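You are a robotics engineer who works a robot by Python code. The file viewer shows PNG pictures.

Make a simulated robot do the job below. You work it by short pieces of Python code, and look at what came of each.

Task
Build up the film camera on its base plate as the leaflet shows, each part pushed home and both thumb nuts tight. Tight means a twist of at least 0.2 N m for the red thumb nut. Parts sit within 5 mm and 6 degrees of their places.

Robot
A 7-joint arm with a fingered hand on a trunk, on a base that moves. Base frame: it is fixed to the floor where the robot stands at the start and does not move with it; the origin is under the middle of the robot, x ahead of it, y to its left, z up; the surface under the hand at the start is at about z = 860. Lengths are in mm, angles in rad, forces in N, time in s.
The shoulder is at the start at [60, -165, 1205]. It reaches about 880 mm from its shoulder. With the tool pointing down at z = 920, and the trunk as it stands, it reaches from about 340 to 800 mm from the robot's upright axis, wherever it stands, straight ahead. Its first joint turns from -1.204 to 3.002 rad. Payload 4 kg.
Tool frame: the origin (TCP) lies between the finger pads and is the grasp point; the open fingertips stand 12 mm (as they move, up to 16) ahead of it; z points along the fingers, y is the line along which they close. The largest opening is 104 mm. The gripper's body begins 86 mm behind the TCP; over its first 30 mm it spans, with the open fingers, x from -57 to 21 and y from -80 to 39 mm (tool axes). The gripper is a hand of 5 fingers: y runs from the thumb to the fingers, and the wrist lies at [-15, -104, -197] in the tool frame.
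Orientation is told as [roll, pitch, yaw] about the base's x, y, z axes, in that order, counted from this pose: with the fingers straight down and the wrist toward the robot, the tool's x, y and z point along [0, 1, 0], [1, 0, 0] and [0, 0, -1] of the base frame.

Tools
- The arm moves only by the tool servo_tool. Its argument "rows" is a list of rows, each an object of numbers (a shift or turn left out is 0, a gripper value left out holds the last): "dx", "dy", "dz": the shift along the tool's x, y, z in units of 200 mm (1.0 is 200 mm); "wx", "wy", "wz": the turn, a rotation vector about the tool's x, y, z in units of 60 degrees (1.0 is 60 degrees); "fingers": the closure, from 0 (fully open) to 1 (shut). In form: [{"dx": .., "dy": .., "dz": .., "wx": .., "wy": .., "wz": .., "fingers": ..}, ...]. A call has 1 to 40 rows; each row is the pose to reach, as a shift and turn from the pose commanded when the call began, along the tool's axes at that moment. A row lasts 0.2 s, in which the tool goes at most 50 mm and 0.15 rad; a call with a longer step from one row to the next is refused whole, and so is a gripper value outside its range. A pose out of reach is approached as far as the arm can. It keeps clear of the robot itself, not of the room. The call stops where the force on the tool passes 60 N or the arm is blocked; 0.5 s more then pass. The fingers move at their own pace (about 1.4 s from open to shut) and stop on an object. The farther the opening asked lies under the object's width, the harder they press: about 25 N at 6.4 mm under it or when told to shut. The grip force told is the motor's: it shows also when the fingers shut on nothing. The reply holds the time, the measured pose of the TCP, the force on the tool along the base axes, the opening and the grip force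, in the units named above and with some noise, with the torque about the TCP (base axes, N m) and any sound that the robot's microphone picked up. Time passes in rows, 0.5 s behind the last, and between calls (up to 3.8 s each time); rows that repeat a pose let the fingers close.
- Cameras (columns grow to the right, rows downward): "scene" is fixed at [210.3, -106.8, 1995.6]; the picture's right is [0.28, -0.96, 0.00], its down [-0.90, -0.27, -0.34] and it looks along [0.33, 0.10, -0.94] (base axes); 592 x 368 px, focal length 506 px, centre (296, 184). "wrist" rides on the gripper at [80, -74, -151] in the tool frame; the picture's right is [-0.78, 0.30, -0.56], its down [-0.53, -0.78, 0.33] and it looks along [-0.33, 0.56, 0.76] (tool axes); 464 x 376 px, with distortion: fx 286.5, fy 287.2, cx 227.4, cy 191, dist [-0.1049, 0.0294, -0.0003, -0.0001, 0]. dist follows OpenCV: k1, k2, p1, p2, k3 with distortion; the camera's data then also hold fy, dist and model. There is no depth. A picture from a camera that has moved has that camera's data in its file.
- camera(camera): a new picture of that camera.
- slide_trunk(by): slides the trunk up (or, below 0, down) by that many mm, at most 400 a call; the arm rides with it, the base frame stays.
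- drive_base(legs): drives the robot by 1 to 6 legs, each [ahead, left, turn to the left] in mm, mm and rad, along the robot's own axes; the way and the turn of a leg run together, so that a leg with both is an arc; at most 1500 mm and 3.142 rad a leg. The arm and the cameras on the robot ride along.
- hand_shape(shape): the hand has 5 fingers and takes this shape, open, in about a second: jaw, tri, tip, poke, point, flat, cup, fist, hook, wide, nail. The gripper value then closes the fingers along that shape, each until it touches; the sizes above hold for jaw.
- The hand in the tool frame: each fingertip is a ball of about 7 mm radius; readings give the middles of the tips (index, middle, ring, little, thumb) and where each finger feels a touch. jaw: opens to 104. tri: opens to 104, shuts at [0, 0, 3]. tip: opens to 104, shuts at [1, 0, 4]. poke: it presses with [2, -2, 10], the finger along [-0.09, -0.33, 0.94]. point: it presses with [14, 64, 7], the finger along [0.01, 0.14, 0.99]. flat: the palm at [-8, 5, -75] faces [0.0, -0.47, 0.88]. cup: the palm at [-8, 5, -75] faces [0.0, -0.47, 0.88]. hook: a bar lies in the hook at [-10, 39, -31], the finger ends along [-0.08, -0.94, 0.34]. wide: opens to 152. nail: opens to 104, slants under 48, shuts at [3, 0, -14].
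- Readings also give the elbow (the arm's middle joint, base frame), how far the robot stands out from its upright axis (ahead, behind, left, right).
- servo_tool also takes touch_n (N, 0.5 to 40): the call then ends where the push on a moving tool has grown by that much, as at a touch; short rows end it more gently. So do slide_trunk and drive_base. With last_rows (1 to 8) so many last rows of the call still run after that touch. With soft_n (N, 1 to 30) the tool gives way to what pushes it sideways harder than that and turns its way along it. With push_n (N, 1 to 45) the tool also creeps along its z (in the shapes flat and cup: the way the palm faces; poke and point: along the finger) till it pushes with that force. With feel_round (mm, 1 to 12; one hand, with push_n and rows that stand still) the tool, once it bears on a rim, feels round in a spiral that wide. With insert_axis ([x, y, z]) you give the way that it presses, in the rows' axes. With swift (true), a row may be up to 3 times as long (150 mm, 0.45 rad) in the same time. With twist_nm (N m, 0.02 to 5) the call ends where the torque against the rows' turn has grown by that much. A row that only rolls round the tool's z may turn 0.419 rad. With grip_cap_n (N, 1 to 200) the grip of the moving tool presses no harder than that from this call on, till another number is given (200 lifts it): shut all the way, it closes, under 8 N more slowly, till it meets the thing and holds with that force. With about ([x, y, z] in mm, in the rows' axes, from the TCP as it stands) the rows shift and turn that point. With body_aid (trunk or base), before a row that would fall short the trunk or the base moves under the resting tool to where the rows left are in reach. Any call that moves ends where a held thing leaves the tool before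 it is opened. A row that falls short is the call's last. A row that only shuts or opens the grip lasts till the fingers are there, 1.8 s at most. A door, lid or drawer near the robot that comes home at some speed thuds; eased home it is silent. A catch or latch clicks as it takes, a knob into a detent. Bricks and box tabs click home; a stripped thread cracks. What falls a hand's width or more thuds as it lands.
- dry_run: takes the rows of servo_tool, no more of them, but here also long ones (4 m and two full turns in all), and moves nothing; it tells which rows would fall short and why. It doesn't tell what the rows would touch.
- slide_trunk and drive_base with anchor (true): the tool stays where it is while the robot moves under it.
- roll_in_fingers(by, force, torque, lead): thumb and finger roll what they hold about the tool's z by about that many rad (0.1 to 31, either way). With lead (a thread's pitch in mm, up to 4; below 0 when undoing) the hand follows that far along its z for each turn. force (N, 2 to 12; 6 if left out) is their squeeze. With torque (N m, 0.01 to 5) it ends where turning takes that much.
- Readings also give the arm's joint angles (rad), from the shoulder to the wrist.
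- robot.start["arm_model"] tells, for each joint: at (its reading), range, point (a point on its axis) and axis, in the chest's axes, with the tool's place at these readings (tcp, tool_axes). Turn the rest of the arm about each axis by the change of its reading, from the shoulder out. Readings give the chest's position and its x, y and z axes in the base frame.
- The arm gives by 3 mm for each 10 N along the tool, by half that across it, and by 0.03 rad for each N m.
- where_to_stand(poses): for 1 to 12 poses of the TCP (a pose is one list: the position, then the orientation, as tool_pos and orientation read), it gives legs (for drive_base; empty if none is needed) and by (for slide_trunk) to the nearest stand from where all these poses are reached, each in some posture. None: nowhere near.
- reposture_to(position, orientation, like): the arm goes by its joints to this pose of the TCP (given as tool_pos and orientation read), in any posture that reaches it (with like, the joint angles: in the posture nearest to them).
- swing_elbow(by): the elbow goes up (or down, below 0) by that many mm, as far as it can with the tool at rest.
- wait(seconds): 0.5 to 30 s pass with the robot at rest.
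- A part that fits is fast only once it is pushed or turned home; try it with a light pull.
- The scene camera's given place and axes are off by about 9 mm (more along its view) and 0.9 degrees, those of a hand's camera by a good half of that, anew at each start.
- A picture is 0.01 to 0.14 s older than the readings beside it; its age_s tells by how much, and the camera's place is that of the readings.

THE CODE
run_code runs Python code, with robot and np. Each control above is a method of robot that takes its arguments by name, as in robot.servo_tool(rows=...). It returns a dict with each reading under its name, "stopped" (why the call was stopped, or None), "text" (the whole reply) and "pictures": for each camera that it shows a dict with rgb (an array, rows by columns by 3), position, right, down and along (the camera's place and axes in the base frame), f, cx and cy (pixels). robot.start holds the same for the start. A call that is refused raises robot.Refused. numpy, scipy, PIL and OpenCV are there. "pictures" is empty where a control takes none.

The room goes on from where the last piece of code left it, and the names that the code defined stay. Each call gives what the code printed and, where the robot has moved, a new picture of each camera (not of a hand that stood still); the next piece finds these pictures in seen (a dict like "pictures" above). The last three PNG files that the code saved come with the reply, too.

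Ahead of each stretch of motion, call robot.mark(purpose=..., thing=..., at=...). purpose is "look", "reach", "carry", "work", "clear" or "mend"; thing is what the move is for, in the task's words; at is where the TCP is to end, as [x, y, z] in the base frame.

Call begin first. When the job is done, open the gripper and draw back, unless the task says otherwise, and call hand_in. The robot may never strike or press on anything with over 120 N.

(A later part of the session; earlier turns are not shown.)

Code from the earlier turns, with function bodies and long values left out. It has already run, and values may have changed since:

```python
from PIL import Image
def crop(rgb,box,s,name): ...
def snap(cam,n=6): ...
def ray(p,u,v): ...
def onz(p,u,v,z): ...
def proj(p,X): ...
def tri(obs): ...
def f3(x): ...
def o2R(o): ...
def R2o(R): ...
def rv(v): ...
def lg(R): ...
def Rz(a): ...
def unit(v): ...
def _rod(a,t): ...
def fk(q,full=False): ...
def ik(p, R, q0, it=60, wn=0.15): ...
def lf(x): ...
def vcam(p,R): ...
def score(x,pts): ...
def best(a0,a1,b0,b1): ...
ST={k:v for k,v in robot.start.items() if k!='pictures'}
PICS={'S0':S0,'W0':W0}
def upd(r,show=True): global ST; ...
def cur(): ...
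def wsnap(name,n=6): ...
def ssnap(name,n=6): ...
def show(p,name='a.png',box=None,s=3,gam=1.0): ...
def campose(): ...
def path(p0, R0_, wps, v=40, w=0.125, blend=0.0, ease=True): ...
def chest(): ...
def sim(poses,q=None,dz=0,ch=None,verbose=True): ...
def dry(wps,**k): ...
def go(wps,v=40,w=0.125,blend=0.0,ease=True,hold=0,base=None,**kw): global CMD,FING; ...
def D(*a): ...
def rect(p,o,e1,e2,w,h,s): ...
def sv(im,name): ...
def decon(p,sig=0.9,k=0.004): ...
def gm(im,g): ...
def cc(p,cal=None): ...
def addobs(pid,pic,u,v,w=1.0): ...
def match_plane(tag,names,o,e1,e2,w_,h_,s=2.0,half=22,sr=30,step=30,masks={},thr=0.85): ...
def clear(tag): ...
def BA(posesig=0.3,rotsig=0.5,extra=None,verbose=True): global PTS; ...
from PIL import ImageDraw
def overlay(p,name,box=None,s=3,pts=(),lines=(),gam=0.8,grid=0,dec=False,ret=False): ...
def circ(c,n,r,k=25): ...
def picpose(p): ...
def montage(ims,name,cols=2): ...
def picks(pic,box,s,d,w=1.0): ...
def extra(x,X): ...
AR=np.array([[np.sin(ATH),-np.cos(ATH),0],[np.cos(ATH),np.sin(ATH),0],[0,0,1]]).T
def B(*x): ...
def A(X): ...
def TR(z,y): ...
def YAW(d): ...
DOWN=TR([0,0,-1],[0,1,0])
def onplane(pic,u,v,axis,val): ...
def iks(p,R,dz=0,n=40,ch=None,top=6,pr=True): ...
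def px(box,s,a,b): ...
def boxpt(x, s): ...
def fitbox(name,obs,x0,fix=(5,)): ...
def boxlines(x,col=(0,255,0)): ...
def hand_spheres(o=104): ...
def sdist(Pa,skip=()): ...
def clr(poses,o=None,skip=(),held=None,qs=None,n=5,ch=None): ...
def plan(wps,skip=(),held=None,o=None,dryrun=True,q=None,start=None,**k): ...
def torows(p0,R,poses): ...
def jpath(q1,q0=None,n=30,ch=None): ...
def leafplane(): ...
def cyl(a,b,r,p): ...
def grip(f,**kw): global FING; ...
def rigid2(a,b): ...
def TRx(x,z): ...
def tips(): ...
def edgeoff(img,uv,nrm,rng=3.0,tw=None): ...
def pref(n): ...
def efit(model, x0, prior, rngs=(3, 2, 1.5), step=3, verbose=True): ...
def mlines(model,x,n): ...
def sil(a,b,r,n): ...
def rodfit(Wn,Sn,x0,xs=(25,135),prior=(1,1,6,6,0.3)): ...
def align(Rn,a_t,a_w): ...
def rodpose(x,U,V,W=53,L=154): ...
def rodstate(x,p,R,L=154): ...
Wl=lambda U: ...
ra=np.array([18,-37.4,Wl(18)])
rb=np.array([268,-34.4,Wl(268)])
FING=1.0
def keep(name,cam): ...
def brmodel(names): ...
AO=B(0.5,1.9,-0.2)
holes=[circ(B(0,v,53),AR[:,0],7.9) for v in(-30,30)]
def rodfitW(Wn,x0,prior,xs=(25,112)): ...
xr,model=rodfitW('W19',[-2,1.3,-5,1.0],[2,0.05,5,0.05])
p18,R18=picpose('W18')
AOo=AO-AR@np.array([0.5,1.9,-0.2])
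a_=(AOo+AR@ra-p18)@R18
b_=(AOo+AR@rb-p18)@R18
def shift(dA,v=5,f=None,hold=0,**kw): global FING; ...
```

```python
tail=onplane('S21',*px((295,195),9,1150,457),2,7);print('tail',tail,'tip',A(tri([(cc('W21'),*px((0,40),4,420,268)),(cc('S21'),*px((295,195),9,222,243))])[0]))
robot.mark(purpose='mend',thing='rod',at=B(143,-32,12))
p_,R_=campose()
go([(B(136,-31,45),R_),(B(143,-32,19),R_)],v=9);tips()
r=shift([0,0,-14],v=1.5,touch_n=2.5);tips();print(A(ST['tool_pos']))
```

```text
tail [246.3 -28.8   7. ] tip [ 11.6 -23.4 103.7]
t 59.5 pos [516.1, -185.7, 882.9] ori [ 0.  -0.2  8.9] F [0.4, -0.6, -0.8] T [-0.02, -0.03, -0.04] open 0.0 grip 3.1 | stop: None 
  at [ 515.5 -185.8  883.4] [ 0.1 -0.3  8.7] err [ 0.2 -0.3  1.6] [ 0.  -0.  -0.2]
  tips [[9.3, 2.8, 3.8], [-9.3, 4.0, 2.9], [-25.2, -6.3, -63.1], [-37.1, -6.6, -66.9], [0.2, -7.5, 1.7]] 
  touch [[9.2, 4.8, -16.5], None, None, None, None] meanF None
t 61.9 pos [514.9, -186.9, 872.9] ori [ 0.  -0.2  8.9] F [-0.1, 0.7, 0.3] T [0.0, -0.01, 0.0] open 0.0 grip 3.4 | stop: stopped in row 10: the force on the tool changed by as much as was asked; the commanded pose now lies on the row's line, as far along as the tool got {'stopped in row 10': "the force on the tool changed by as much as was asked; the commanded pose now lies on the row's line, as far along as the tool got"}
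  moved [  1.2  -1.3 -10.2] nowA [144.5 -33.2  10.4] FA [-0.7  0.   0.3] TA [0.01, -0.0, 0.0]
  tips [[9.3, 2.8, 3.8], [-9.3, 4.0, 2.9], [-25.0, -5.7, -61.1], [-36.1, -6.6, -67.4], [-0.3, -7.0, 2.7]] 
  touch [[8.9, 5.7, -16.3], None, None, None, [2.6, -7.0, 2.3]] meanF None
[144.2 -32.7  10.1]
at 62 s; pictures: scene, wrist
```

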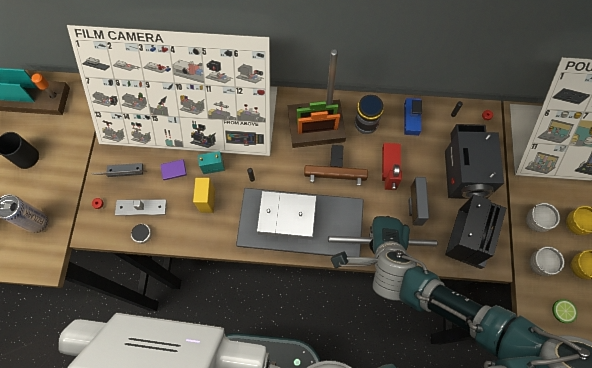

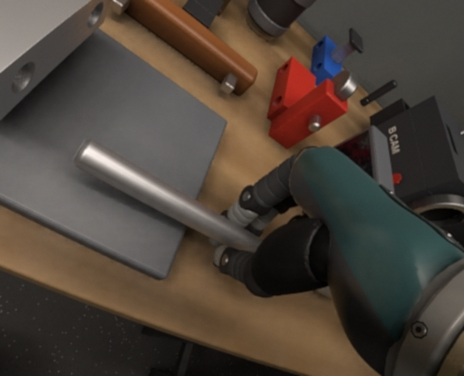

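```python
rows=[dict(dz=-1.5/200,fingers=f) for f in(0.93,0.88,0.84,0.84,0.84)]+[dict(dz=-4/200,fingers=0.76),dict(dz=-8/200,fingers=0.72)]
upd(robot.servo_tool(rows=rows));FING=0.72;tips()
```

```text
t 64.4 pos [515.5, -188.0, 879.9] ori [ 0.  -0.2  8.9] F [-0.1, 0.8, -1.0] T [0.0, 0.0, 0.02] open 29.0 grip 0.0 | stop: None 
  tips [[9.4, 22.1, 4.6], [-9.5, 21.9, 3.9], [-25.6, -7.0, -54.8], [-36.3, -9.0, -62.3], [-0.3, -21.8, 3.3]] 
  touch None meanF None
at 64 s; pictures: scene, wrist
```

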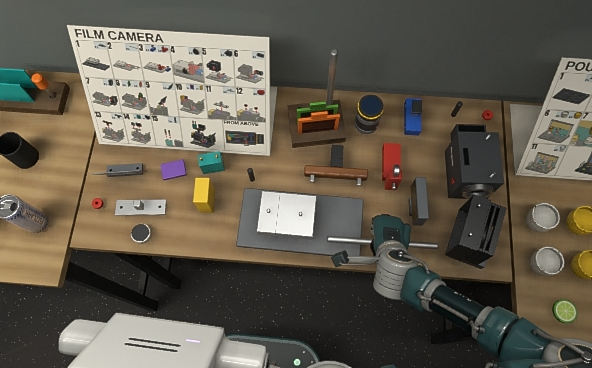

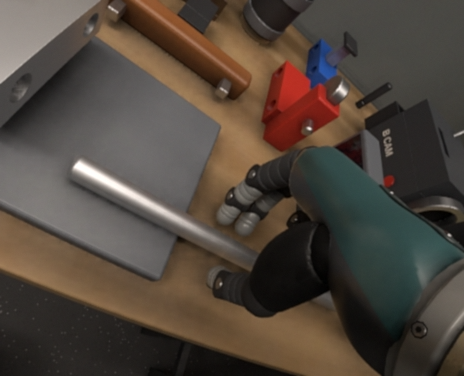

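```python
W22=keep('W22','wrist');S22=keep('S22','scene');print(A(picpose('W22')[0]))
overlay('W22','b.png',(0,40,360,376),4,grid=20,lines=holes,dec=True)
overlay('S22','a.png',(295,195,445,275),9,grid=10)
```

```text
[145.  -32.2  17.1]
at 64 s; pictures: b.png, a.png
```

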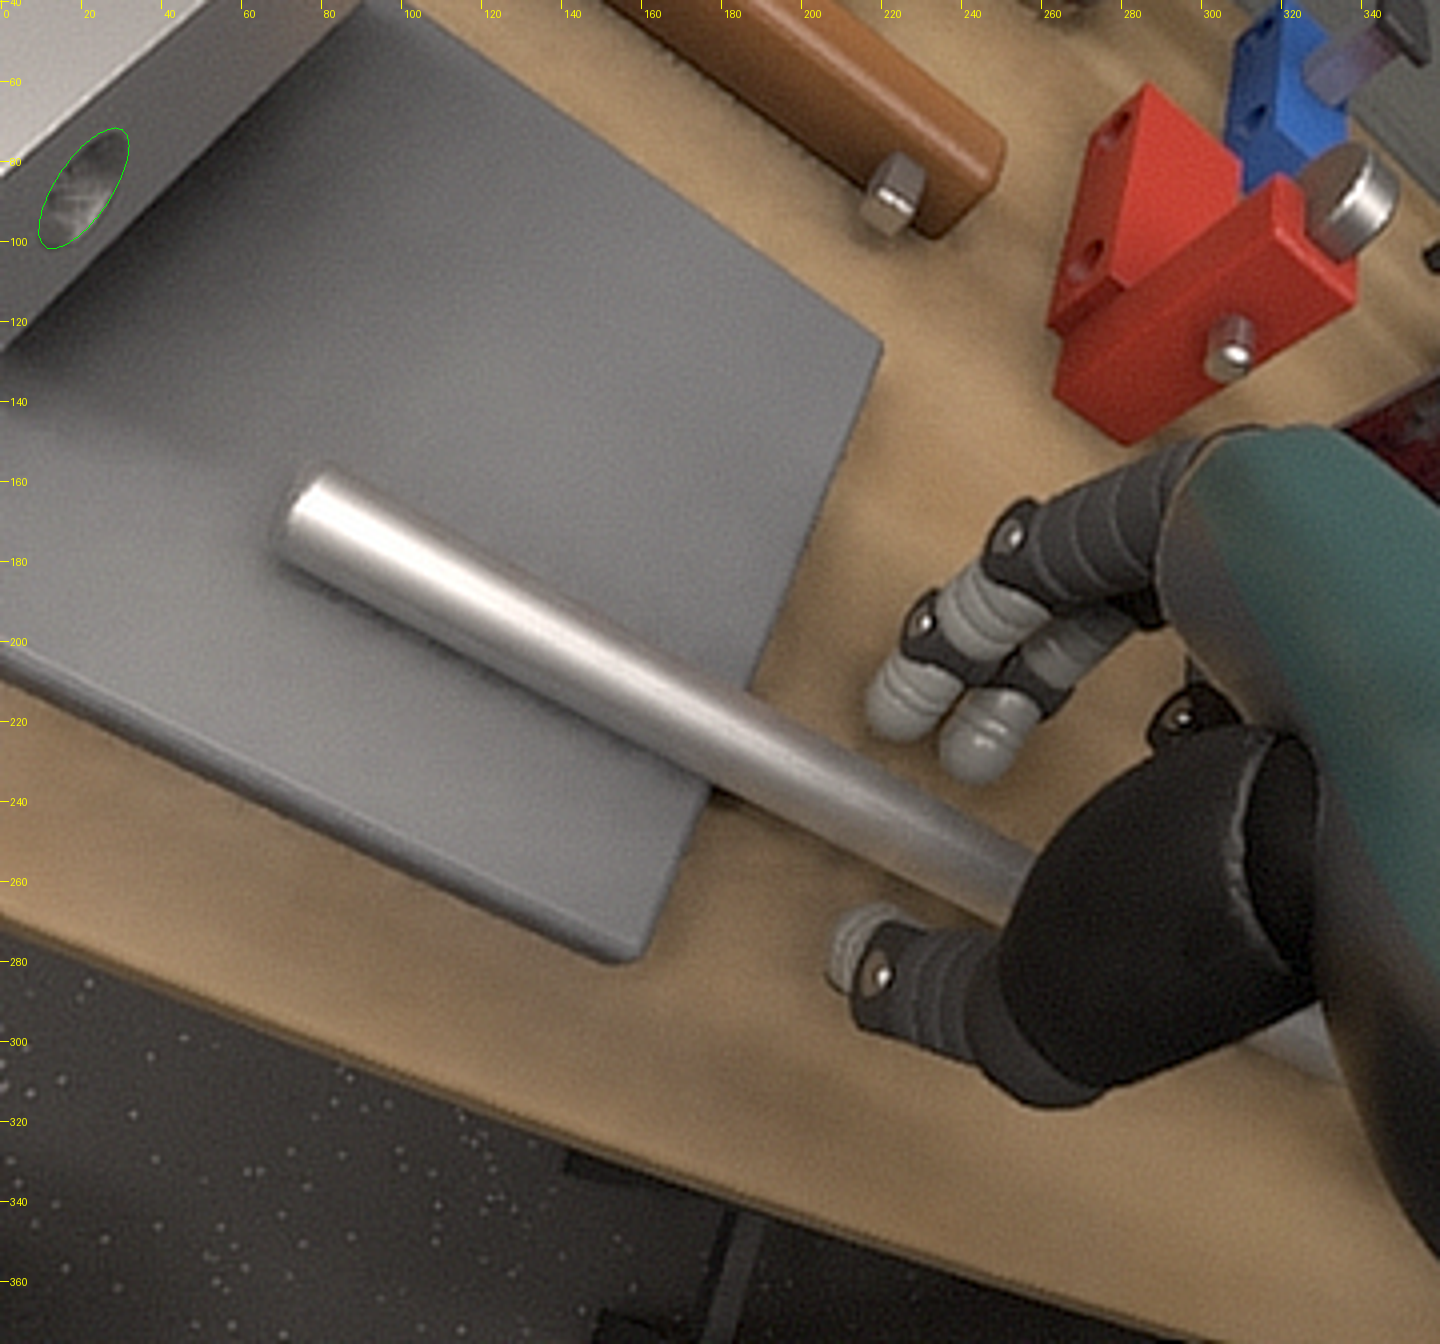

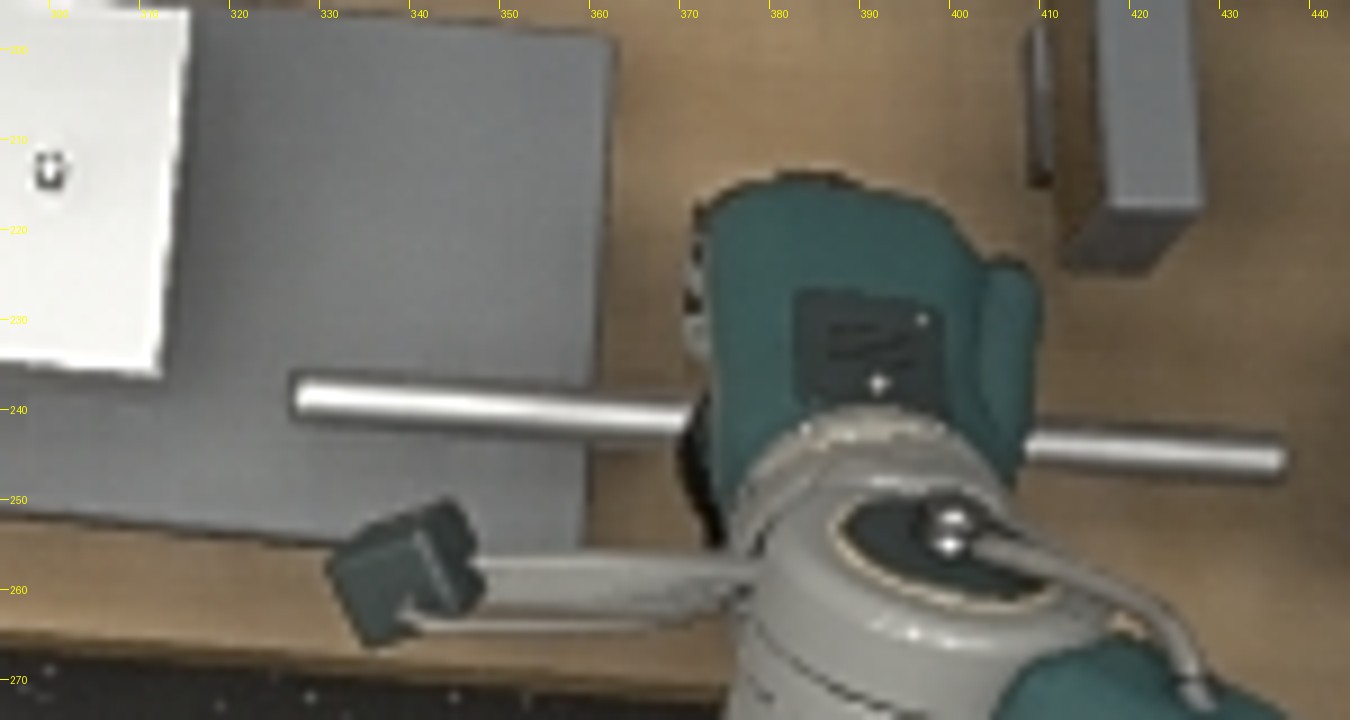

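```python
def model(x):
    L=[]
    for n in('W14','W17','W18','W20','W22'):
        L+=[(n,np.array([B(x[0],0,x[2]),B(x[0],62,x[2])])),(n,np.array([B(50,x[1],x[2]),B(102,x[1],x[2])]))]
    return L
xp=efit(model,[109,69,9],[3,3,3])
a=onplane('S22',*px((295,195),9,289,396),2,21);b=onplane('S22',*px((295,195),9,1289,459),2,7.5);print(a,b)
Wl=lambda U:7.5+(b[0]-2-U)*xp[2]/(b[0]-2-109)
def model(x):
    f=lambda U:B(U,x[0]+(x[1]-x[0])*(U-a[0])/250,Wl(U))
    return sil(f(45),f(150),7.4,'W22')
xl=efit(model,[a[1],b[1]],[2,2],rngs=(3,1.5,1))
ra=np.array([a[0],xl[0],Wl(a[0])]);rb=np.array([b[0],(xl[1]+b[1])/2,Wl(b[0])]);print(ra,rb)
overlay('W22','b.png',(40,120,300,300),5,grid=20,lines=cyl(B(ra),B(rb),7.4,'W22'),dec=True)
```

```text
fit [108.57, 69.21, 10.37] sd [0.08, 0.28, 0.29] n 179 med px 0.33
[ 31.7 -37.7  21. ] [280.5 -26.1   7.5]
fit [-36.57, -26.55] sd [0.07, 0.17] n 104 med px 0.16
[ 31.7 -36.6  22.6] [280.5 -26.3   7.4]
at 64 s; pictures: b.png
```

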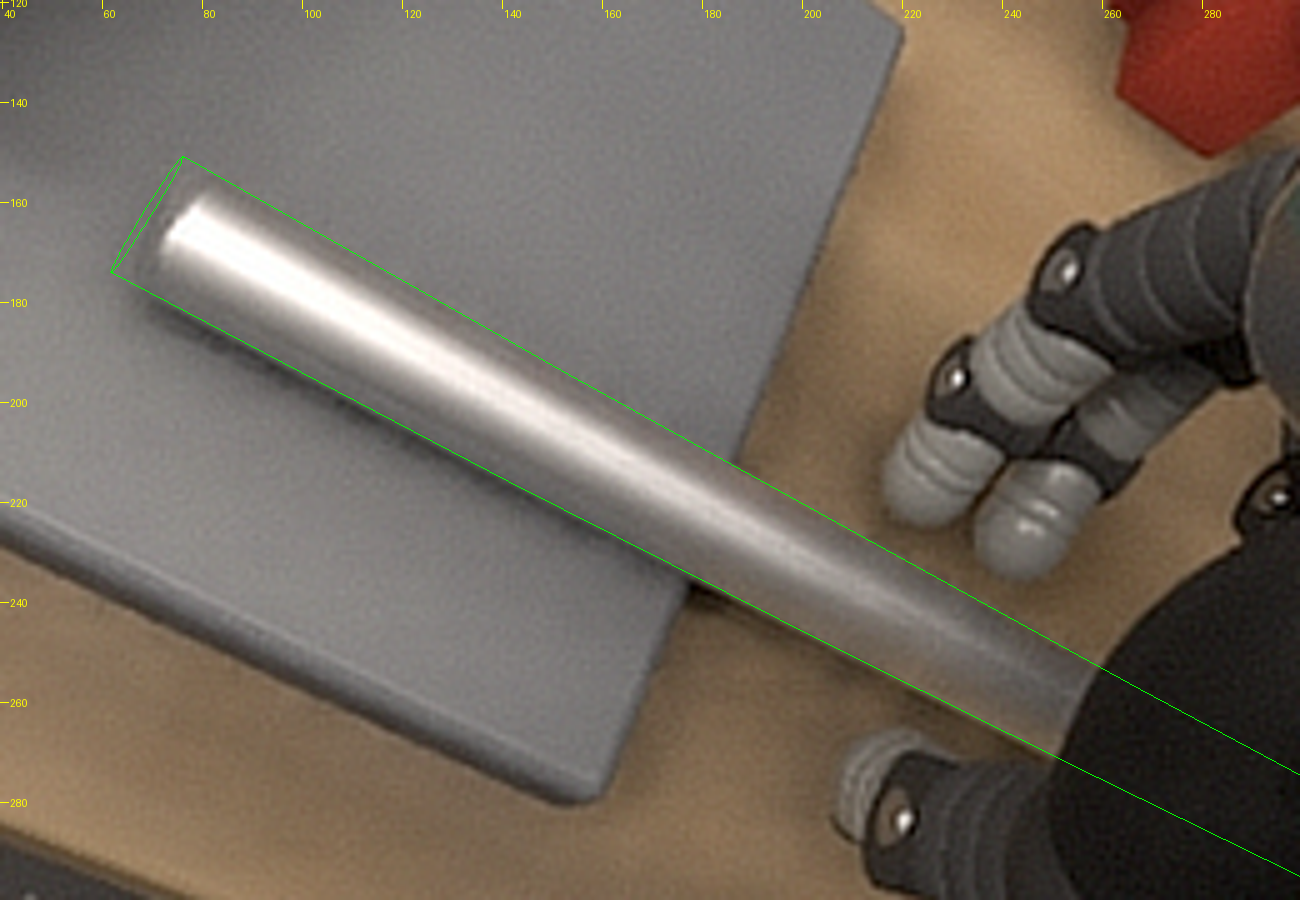

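```python
def pose():
    p,R=campose();p2,R2=cur();return (p+p2)/2,rv(0.5*lg(R2@R.T))@R
def nudge(P_,R_t,f=None,n=1,extra=0,**kw):
    global FING
    p,R=pose();f=FING if f is None else f;d=lg(R_t@R.T)
    ps=[(p+(P_-p)*k/n,rv(d*k/n)@R,FING if n>0 and extra else f) for k in range(1,n+1)]+[(P_,R_t,f)]*extra
    r=upd(robot.servo_tool(rows=torows(p,R,ps),**kw));FING=f;return r
def cinfo():
    T=ST.get('touch') or [None]*5
    print('  tips',ST['fingertips'][:2]+ST['fingertips'][4:],'touch',T,'dz',[None if t is None else round(t[2]-c[2],1) for t,c in zip(T,ST['fingertips'])])
rdir=unit(ra-rb);RG2=TRx(rdir,[0,0,-1]);G=B((ra+rb)/2)-RG2[:,2]*3.3
robot.mark(purpose='mend',thing='rod',at=G)
nudge(G,RG2,n=2);p_,R_=pose();print('rod in tool',(B((ra+rb)/2)-p_)@R_,(B(ra)-p_)@R_,(B((ra+rb)/2)-campose()[0])@R_)
```

```text
t 65.1 pos [518.3, -197.9, 881.1] ori [ 3.2  0.3 13.8] F [-0.2, -0.2, -0.9] T [0.03, 0.01, -0.02] open 28.9 grip 0.1 | stop: None 
rod in tool [-0.3  0.4  4.1] [124.4   0.8   3.6] [-0.1  0.8  4.9]
at 65 s; pictures: scene, wrist
```

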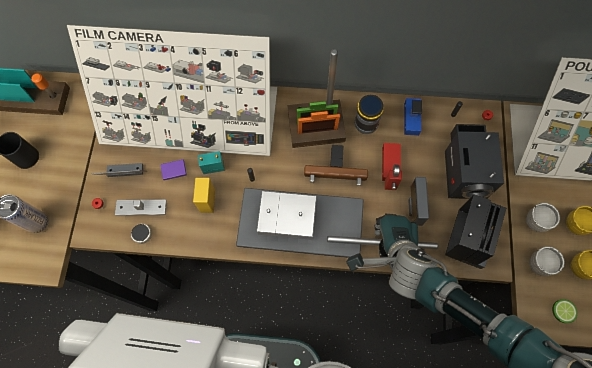

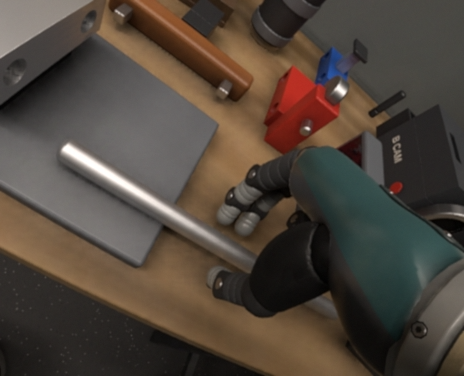

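```python
W23=keep('W23','wrist');S23=keep('S23','scene')
r=upd(robot.servo_tool(rows=[dict(fingers=1.0)]*2,grip_cap_n=6));FING=1.0;cinfo()
```

```text
t 66.6 pos [518.5, -197.8, 881.0] ori [ 3.2  0.3 13.6] F [0.0, 0.6, 0.7] T [-0.01, 0.04, 0.0] open 7.4 grip 6.2 | stop: None 
  tips [[9.4, 11.0, 5.1], [-7.0, 12.3, 4.1], [-0.1, -14.2, 2.2]] touch [[8.6, 6.6, 4.9], [-7.5, 5.6, 4.4], None, None, [0.6, -7.9, 4.3]] dz [-0.2, 0.3, None, None, 2.1]
at 67 s; pictures: scene, wrist
```

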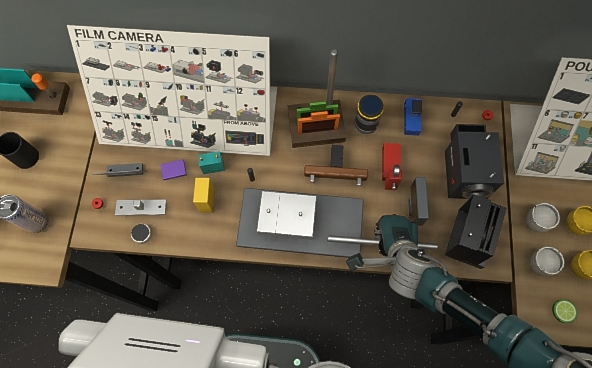

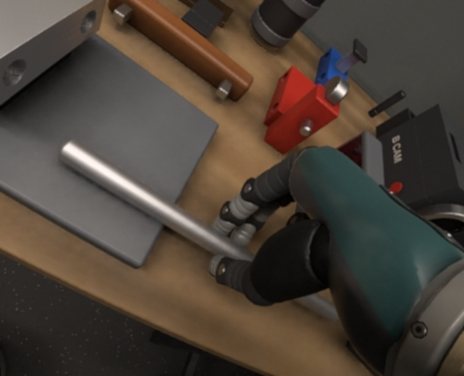

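```python
W24=keep('W24','wrist');S24=keep('S24','scene')
xr,model=rodfitW('W24',[-1,4.5,0.5,4.2],[2,0.05,4,0.05])
def PITCH(d): return rv(AR[:,0]*np.radians(d))@DOWN   # +: fingers point forward
def rodpose(x,U,V,W=53,L=123.5,pit=32):
    a=np.array([150,x[2]-x[0],x[3]-x[1]]);t=np.array([0,x[0],x[1]])+a*L/150
    R=align(PITCH(pit),a,-AR[:,0]);return B(U,V,W)-R@t,R
T1=rodpose(xr,5.5,-30);p_,R_=campose();print(T1[1][:,2]@AR)
wps=[(p_+[0,0,18],R_),T1+(1.0,15)]
_=plan(wps,o=15,dryrun=False)
robot.mark(purpose='carry',thing='rod',at=rodpose(xr,-80,-30)[0])
r=go(wps,v=20,w=0.14,grip_cap_n=14);cinfo();rodstate(xr,*campose(),L=123.5)
```

```text
fit [1.57, 4.5, -2.66, 4.2] sd [0.12, 0.05, 0.17, 0.05] n 68 med px 0.38
[ 0.   0.5 -0.8]
rows 7 err 0.0 q [0.8, 1.43, -1.9, 2.3, -0.83, -1.11, 2.13] margin [1.82, 1.04, 0.66, 0.2, 2.03, 0.9, 0.88] elbowA [ 371.9 -319.4  369.8]
clear: [('table', 16, 'row0', 's10'), ('monitor', 16, 'row0', 's16'), ('plate', 34, 'row6', 's18'), ('hood', 65, 'row0', 's24'), ('redtower', 94, 'row0', 's14')]
t 68.5 pos [511.8, -170.8, 917.4] ori [  1.  -31.7   9.5] F [0.0, -0.1, -0.6] T [0.01, -0.02, 0.01] open 8.2 grip 14.2 | stop: None 
  at [ 510.1 -171.5  916.1] [  1.2 -31.8   9.3] err [-0.9  0.6 -2.6] [0.3 0.2 0.2]
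  tips [[9.1, 9.9, 4.7], [-9.2, 10.0, 3.6], [-0.1, -14.2, 2.2]] touch [[9.5, 5.8, 4.2], [-9.4, 7.2, 2.8], None, None, [0.1, -8.6, 3.1]] dz [-0.5, -0.8, None, None, 0.9]
tip [  4.7 -31.2  51. ] grip [128.2 -30.7  50.3] dir deg [-0.2  0.3]
at 69 s; pictures: scene, wrist
```

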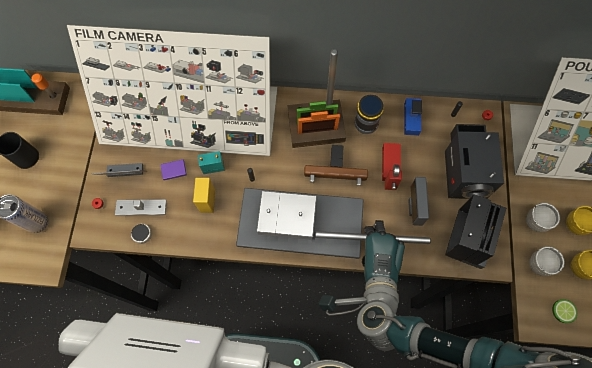

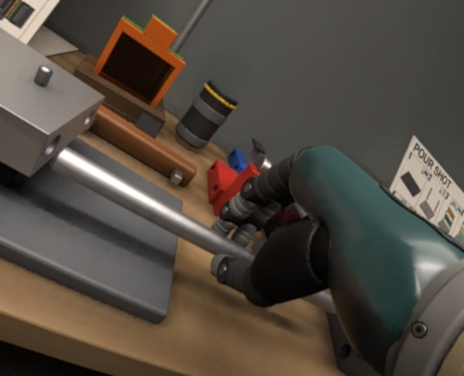

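```python
def rodcheck(k,xr,L=123.5,V=-30):
    Wn,Sn='W%d'%k,'S%d'%k;keep(Wn,'wrist');keep(Sn,'scene')
    xb=efit(brmodel([Wn]),[0,0,67.7,0,29.9,14.7,7.85],[1.5,1.5,1.5,0.1,0.2,0.2,0.1],rngs=(3,1.5,1))
    p,R=picpose(Wn)
    def model(x):
        f=lambda t:p+R@np.array([t,x[0]+(x[2]-x[0])*t/150,x[1]+(x[3]-x[1])*t/150])
        return sil(f(25),f(L-8),x[4],Wn)+sil(f(30),f(L-6),x[5],Sn)+sil(f(-75),f(L-245),x[5],Sn)
    x=efit(model,list(xr[:4])+[7.45,7.4],[1.5,1.5,4,4,0.3,0.5],rngs=(3,1.5,1));rodstate(x,p,R,L);print('hole',xb[1]+V,xb[2]-xb[5])
    overlay(Wn,'b.png',(0,60,240,280),5,grid=20,lines=mlines(model,x,Wn)+holes,dec=True)
    overlay(Sn,'a.png',(295,185,445,265),9,grid=10,lines=mlines(model,x,Sn));return x,xb
xr2,xb=rodcheck(25,xr)
```

```text
fit [0.33, 0.78, 66.18, -0.26, 30.9, 14.83, 7.5] sd [0.08, 0.29, 0.15, 0.07, 0.12, 0.16, 0.15] n 126 med px 0.14
fit [1.01, 3.43, -5.24, 4.55, 6.5, 4.92] sd [0.09, 0.22, 0.17, 0.38, 0.03, 0.14] n 117 med px 0.17
tip [  4.6 -33.1  49.7] grip [128.2 -31.8  51. ] dir deg [-0.6 -0.6]
hole -29.222696553961903 51.34982893335589
at 69 s; pictures: b.png, a.png
```

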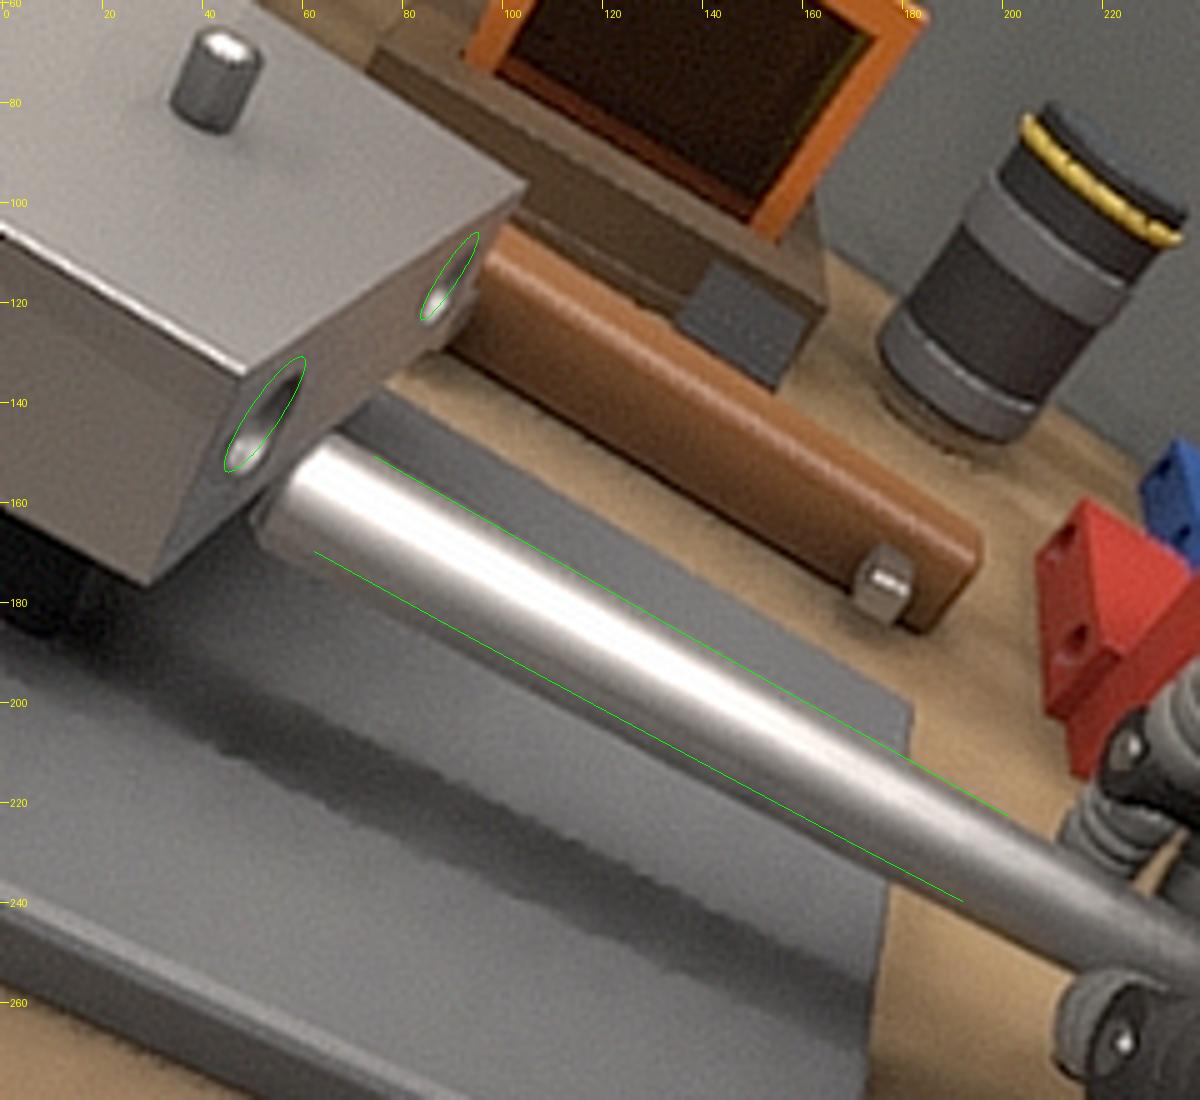

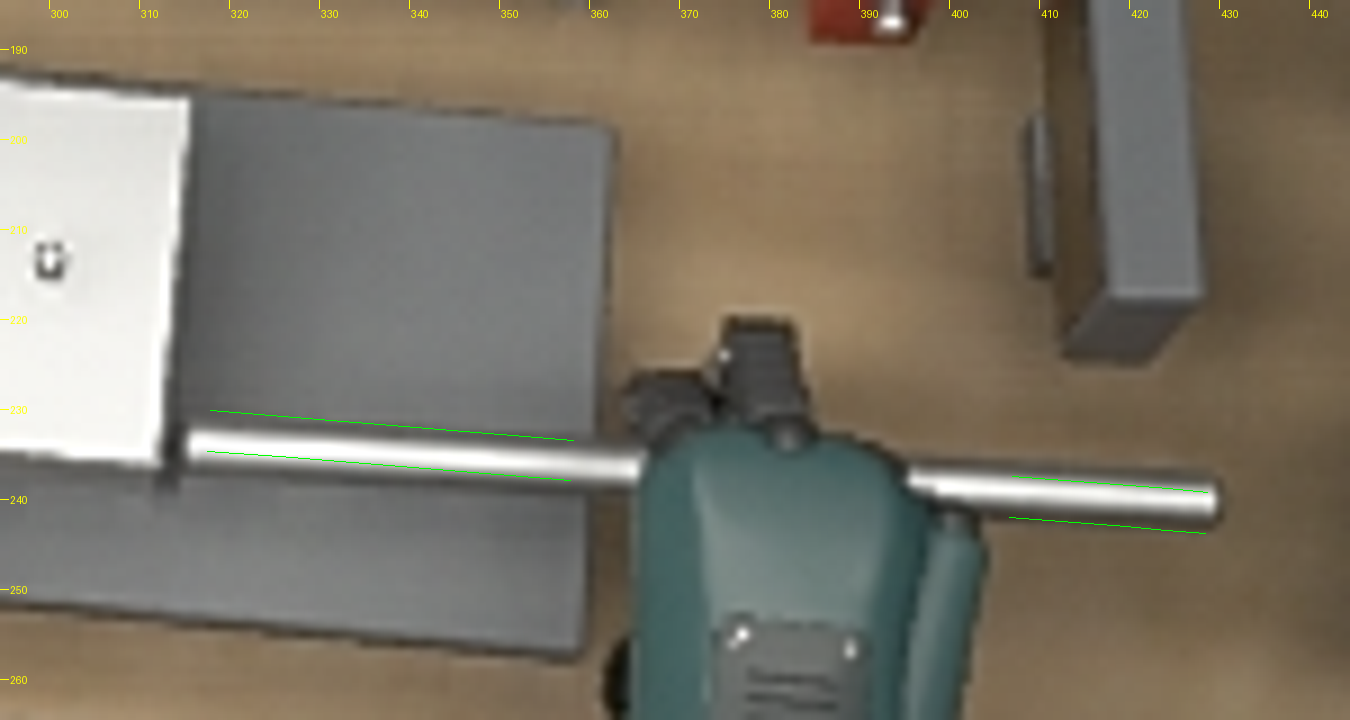

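```python
def strip(n,a,b,half=16,s=6,dec=False,gam=0.8):
    # view of the plane through a,b facing the camera; returns image and mapper
    c=cc(n);ax=unit(b-a);d=c['position']-a;d=unit(d-ax*(d@ax));t=np.cross(d,ax);p=cc(decon(PICS[n],0.85,0.01)) if dec else c
    im=gm(rect(p,a+t*half,ax,-t,np.linalg.norm(b-a),2*half,s),gam);I=Image.fromarray(im.astype(np.uint8));dr=ImageDraw.Draw(I)
    for k in range(0,I.width,10*s):
        for o in(-7.5,0,7.5): dr.line([k,(half+o)*s,k+2*s,(half+o)*s],fill=(0,255,0))
    return I,t,im
ims=[]
for n,a,b in(('W25',B(-10,-30,53),B(130,-30,53)),('S25',B(-10,-30,53),B(270,-30,53)),('S20',B(-10,-30,53),B(270,-30,53)),('S23',B(ra+(ra-rb)*0.06),B(rb+(rb-ra)*0.06))):
    I,t,im=strip(n,a,b,half=20,s=10 if n[0]=='W' else 5,dec=n[0]=='W');ims.append(I);print(n,t@AR*100)
    if n[0]=='S':
        g=im.mean(2);out=[]
        for U in(25,50,75,100,215,235,255):
            pr=g[:,U*5-20:U*5+20].mean(1);w_=np.clip(pr-(pr.max()*0.75),0,None);out.append((U,round(20-(w_@np.arange(len(pr)))/w_.sum()/5,2)))
        print(out)
M=Image.new('RGB',(1400,1000));y=0
for I in ims: M.paste(I,(0,y));y+=I.height
M.save('a.png')
```

```text
W25 [-0.  53.2 84.7]
S25 [-0.  96.7 25.4]
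[(25, np.float64(-6.84)), (50, np.float64(-5.67)), (75, np.float64(-4.85)), (100, np.float64(-3.79)), (215, np.float64(0.64)), (235, np.float64(1.47)), (255, np.float64(2.27))]
S20 [-0.  96.7 25.4]
[(25, np.float64(-1.29)), (50, np.float64(-1.27)), (75, np.float64(-1.07)), (100, np.float64(-1.12)), (215, np.float64(-0.73)), (235, np.float64(-0.8)), (255, np.float64(-0.62))]
S23 [-2.5 97.  24.1]
[(25, np.float64(-0.66)), (50, np.float64(-0.54)), (75, np.float64(-0.4)), (100, np.float64(-0.56)), (215, np.float64(-9.49)), (235, np.float64(0.0)), (255, np.float64(0.25))]
at 69 s; pictures: a.png
```

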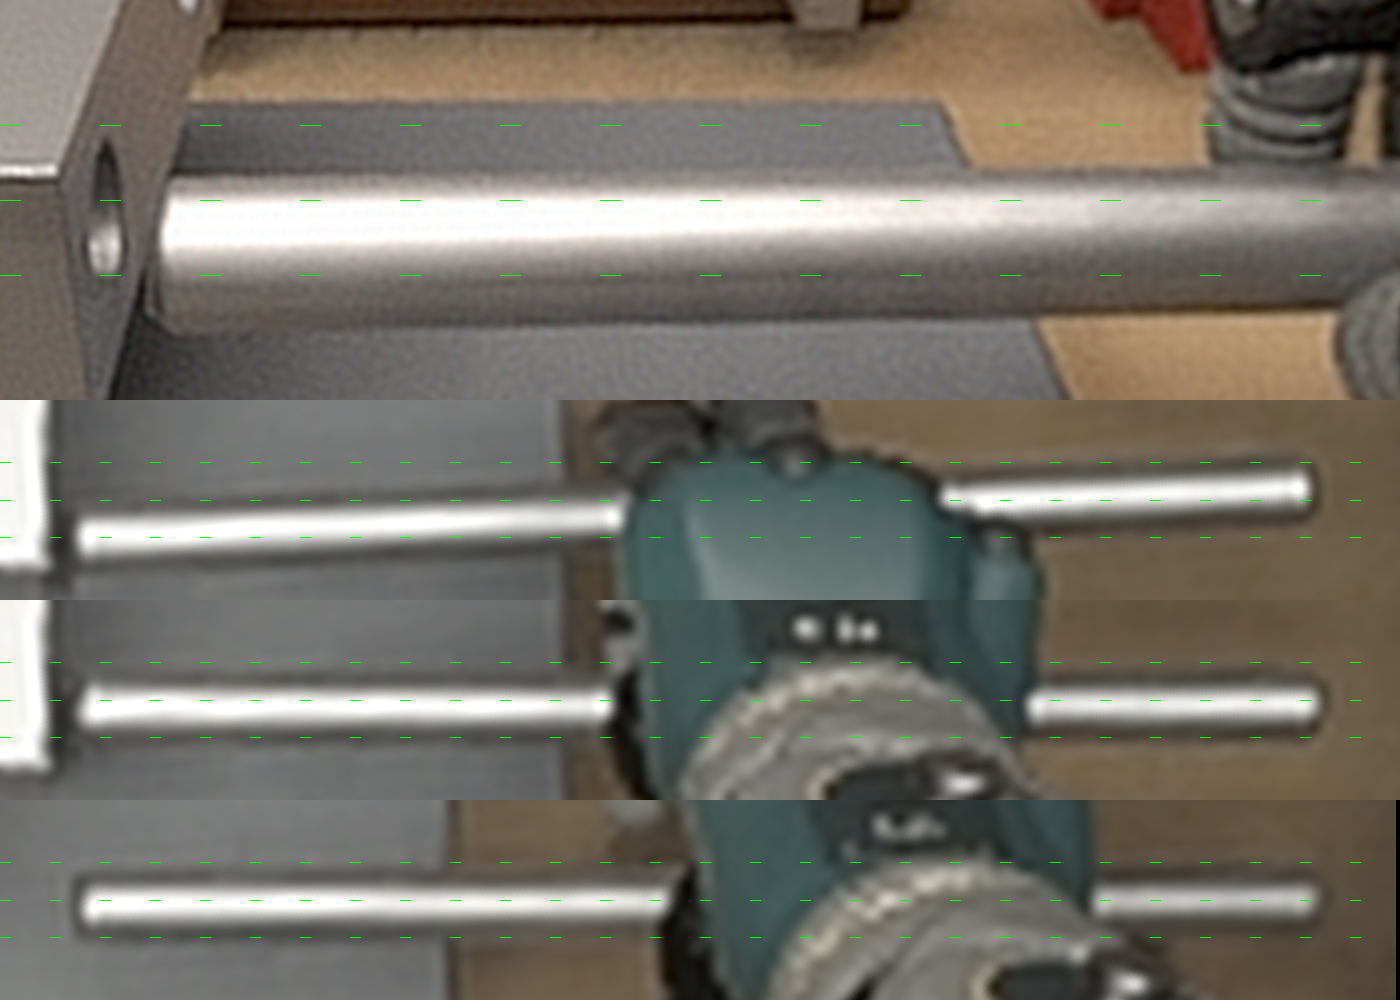

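```python
def delta(dA,rA=(0,0,0),about=None,n=1,f=None,**kw):
    # small move from the commanded pose: shift and turn (deg) in the work frame
    global FING
    p,R=campose();f=FING if f is None else f;ps=[]
    for k in range(1,n+1):
        Q=rv(AR@np.radians(rA)*k/n);c=p if about is None else B(about)
        ps.append((c+Q@(p-c)+AR@np.array(dA,float)*k/n,Q@R,f))
    r=upd(robot.servo_tool(rows=torows(p,R,ps),**kw));FING=f;p2,R2=campose()
    print('  moved',(p2-p)@AR,np.degrees(lg(R2@R.T))@AR,'nowA',A(p2),'FA',np.array(ST.get('mean force') or ST['force'])@AR,'TA',np.round(np.array(ST['ft_torque'])@AR,2).tolist());return r
delta([0,2.1,1.9],[0,-0.74,-2.37],n=2);cinfo()
```

```text
t 69.5 pos [512.0, -171.2, 919.0] ori [  0.1 -32.2   7.5] F [0.2, 0.4, -0.2] T [0.01, 0.0, 0.01] open 8.0 grip 13.8 | stop: None 
  moved [-0.3  1.7  3.3] [ 0.2 -0.8 -2.5] nowA [127.9 -32.8  56.6] FA [-0.4  0.3 -0.2] TA [0.0, 0.01, 0.01]
  tips [[9.1, 9.9, 4.7], [-9.2, 10.0, 3.6], [0.7, -14.4, 2.9]] touch [[9.2, 5.7, 3.7], [-9.1, 5.4, 2.9], None, None, [1.1, -8.9, 3.2]] dz [-1.0, -0.7, None, None, 0.3]
at 69 s; pictures: scene, wrist
```

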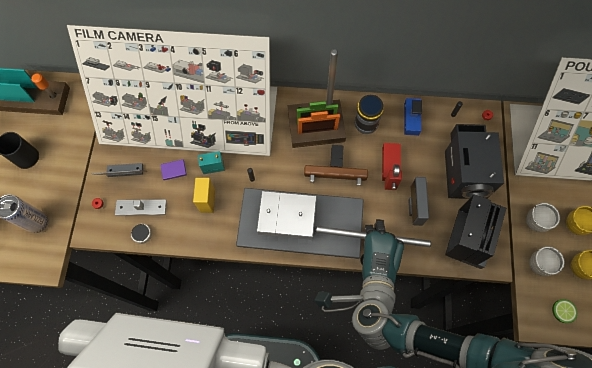

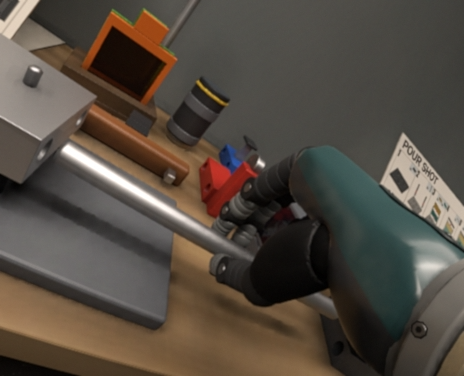

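```python
def rodstrips(k,V=-30):
    Wn,Sn='W%d'%k,'S%d'%k;keep(Wn,'wrist');keep(Sn,'scene');ims=[]
    for n,a,b in((Wn,B(-10,V,53),B(130,V,53)),(Sn,B(-10,V,53),B(270,V,53))):
        I,t,im=strip(n,a,b,half=20,s=10 if n[0]=='W' else 5,dec=n[0]=='W');ims.append(I);print(n,t@AR*100)
        if n[0]=='S':
            g=im.mean(2);out=[]
            for U in(25,50,75,100,215,235,255):
                pr=g[50:150,U*5-20:U*5+20].mean(1);w_=np.clip(pr-(pr.max()*0.75),0,None);out.append((U-10,float(round(10-(w_@np.arange(len(pr)))/w_.sum()/5,2))))
            print(out)
    M=Image.new('RGB',(1400,600));y=0
    for I in ims: M.paste(I,(0,y));y+=I.height
    M.save('a.png');ims[0].crop((0,50,400,350)).resize((1200,900),Image.BICUBIC).save('b.png')
rodstrips(26)
```

```text
W26 [-0.  55.1 83.5]
S26 [-0.  96.7 25.4]
[(15, 3.86), (40, 3.07), (65, 2.15), (90, 1.33), (205, -2.61), (225, -3.36), (245, -4.1)]
at 69 s; pictures: a.png, b.png
```

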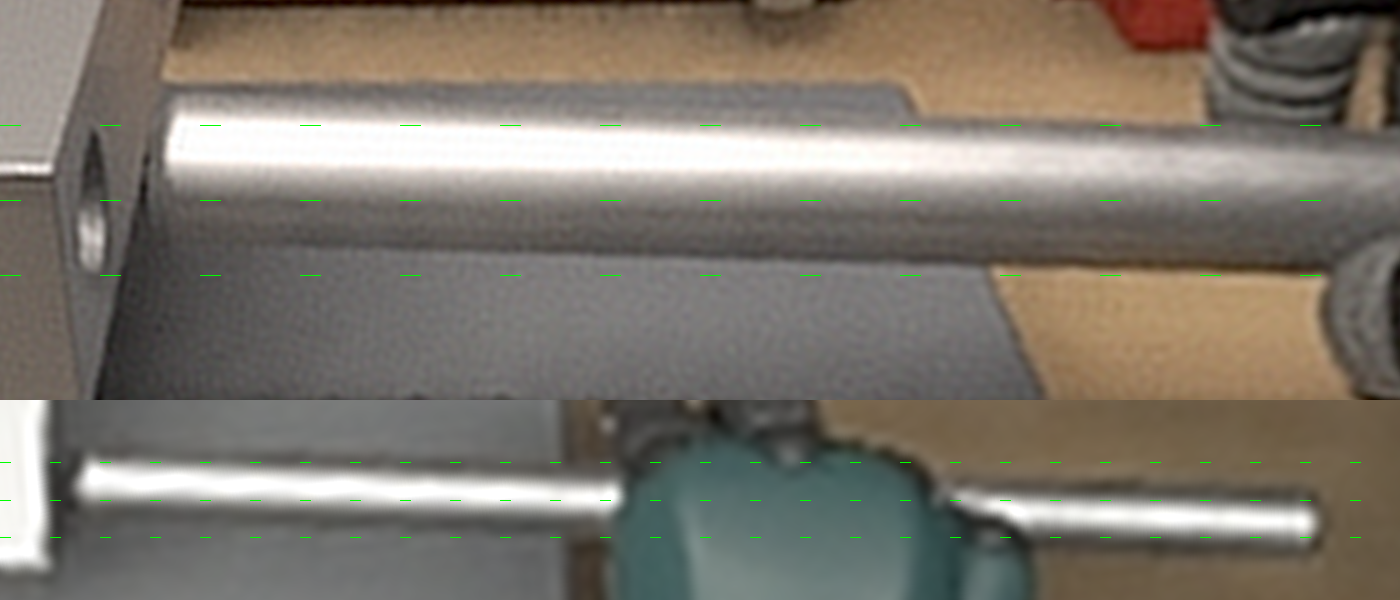

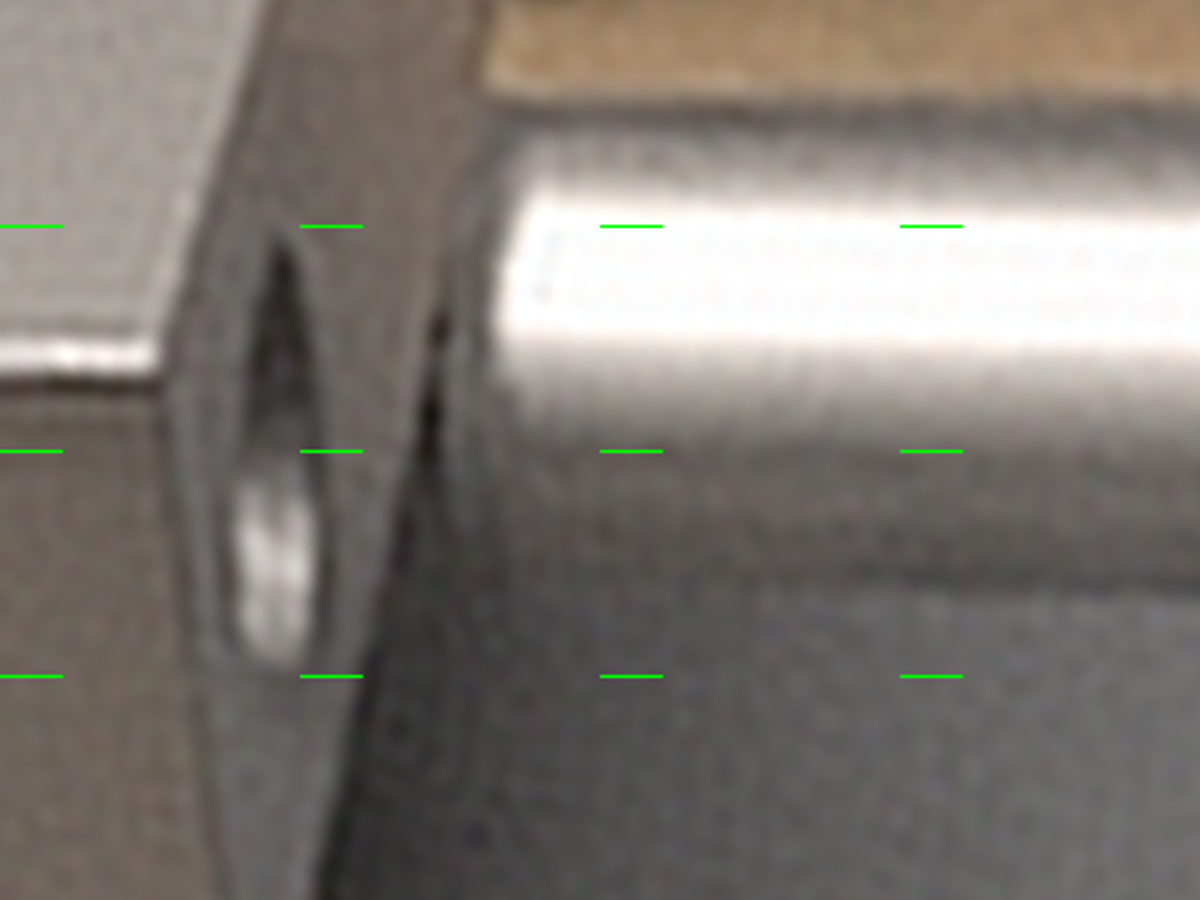

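```python
def sc_off(n,V=-30,Us=(25,50,75,100,215,235,255)):
    I,t,im=strip(n,B(-10,V,53),B(270,V,53),half=20,s=5);g=im.mean(2);out=[]
    for U in Us:
        pr=g[50:150,U*5-20:U*5+20].mean(1);w_=np.clip(pr-(pr.max()*0.75),0,None);out.append((U-10,10-(w_@np.arange(len(pr)))/w_.sum()/5))
    out=np.array(out);k=np.polyfit(out[:,0],out[:,1],1);return np.polyval(k,[5,128])
print(sc_off('S26'))
for i in range(2):
    ssnap('St',1);print(sc_off('St'))
```

```text
[ 4.2 -0. ]
[ 4.2 -0. ]
[ 4.2 -0. ]
at 69 s; pictures: none, as the robot has not moved
```

```python
delta([-1.5,-0.3,0.2],[0,-0.5,2.0],n=1);cinfo()
```

```text
t 69.9 pos [512.6, -168.4, 918.9] ori [ -0.5 -32.1   9.9] F [-0.9, -0.6, -0.5] T [-0.03, 0.0, 0.03] open 8.0 grip 13.6 | stop: None 
  moved [-3.2  0.4 -0.2] [ 0.1 -0.4  2. ] nowA [124.6 -32.4  56.4] FA [ 0.4 -1.  -0.5] TA [-0.01, -0.03, 0.03]
  tips [[9.1, 9.9, 4.7], [-9.2, 10.0, 3.6], [0.7, -14.4, 2.9]] touch [[8.7, 5.4, 4.1], [-8.8, 6.3, 3.1], None, None, [0.4, -8.9, 2.8]] dz [-0.6, -0.5, None, None, -0.1]
at 70 s; pictures: scene, wrist
```

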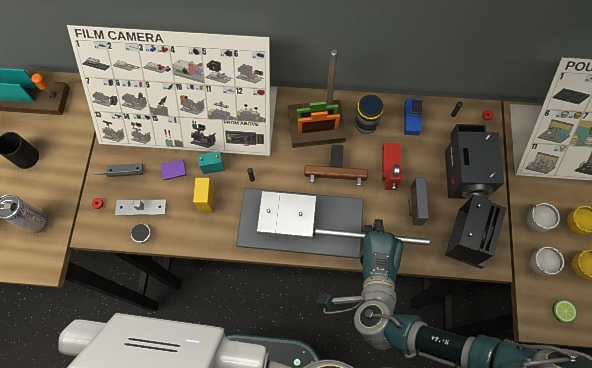

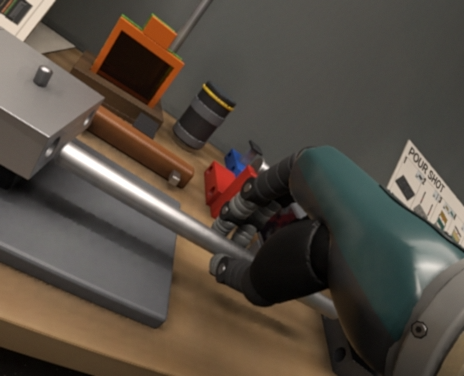

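```python
rodstrips(27);print(sc_off('S27'))
```

```text
W27 [ 0.  53.8 84.3]
S27 [-0.  96.7 25.4]
[(15, -0.15), (40, -0.28), (65, -0.36), (90, -0.4), (205, -0.37), (225, -0.5), (245, -0.43)]
[-0.2 -0.4]
at 70 s; pictures: a.png, b.png
```

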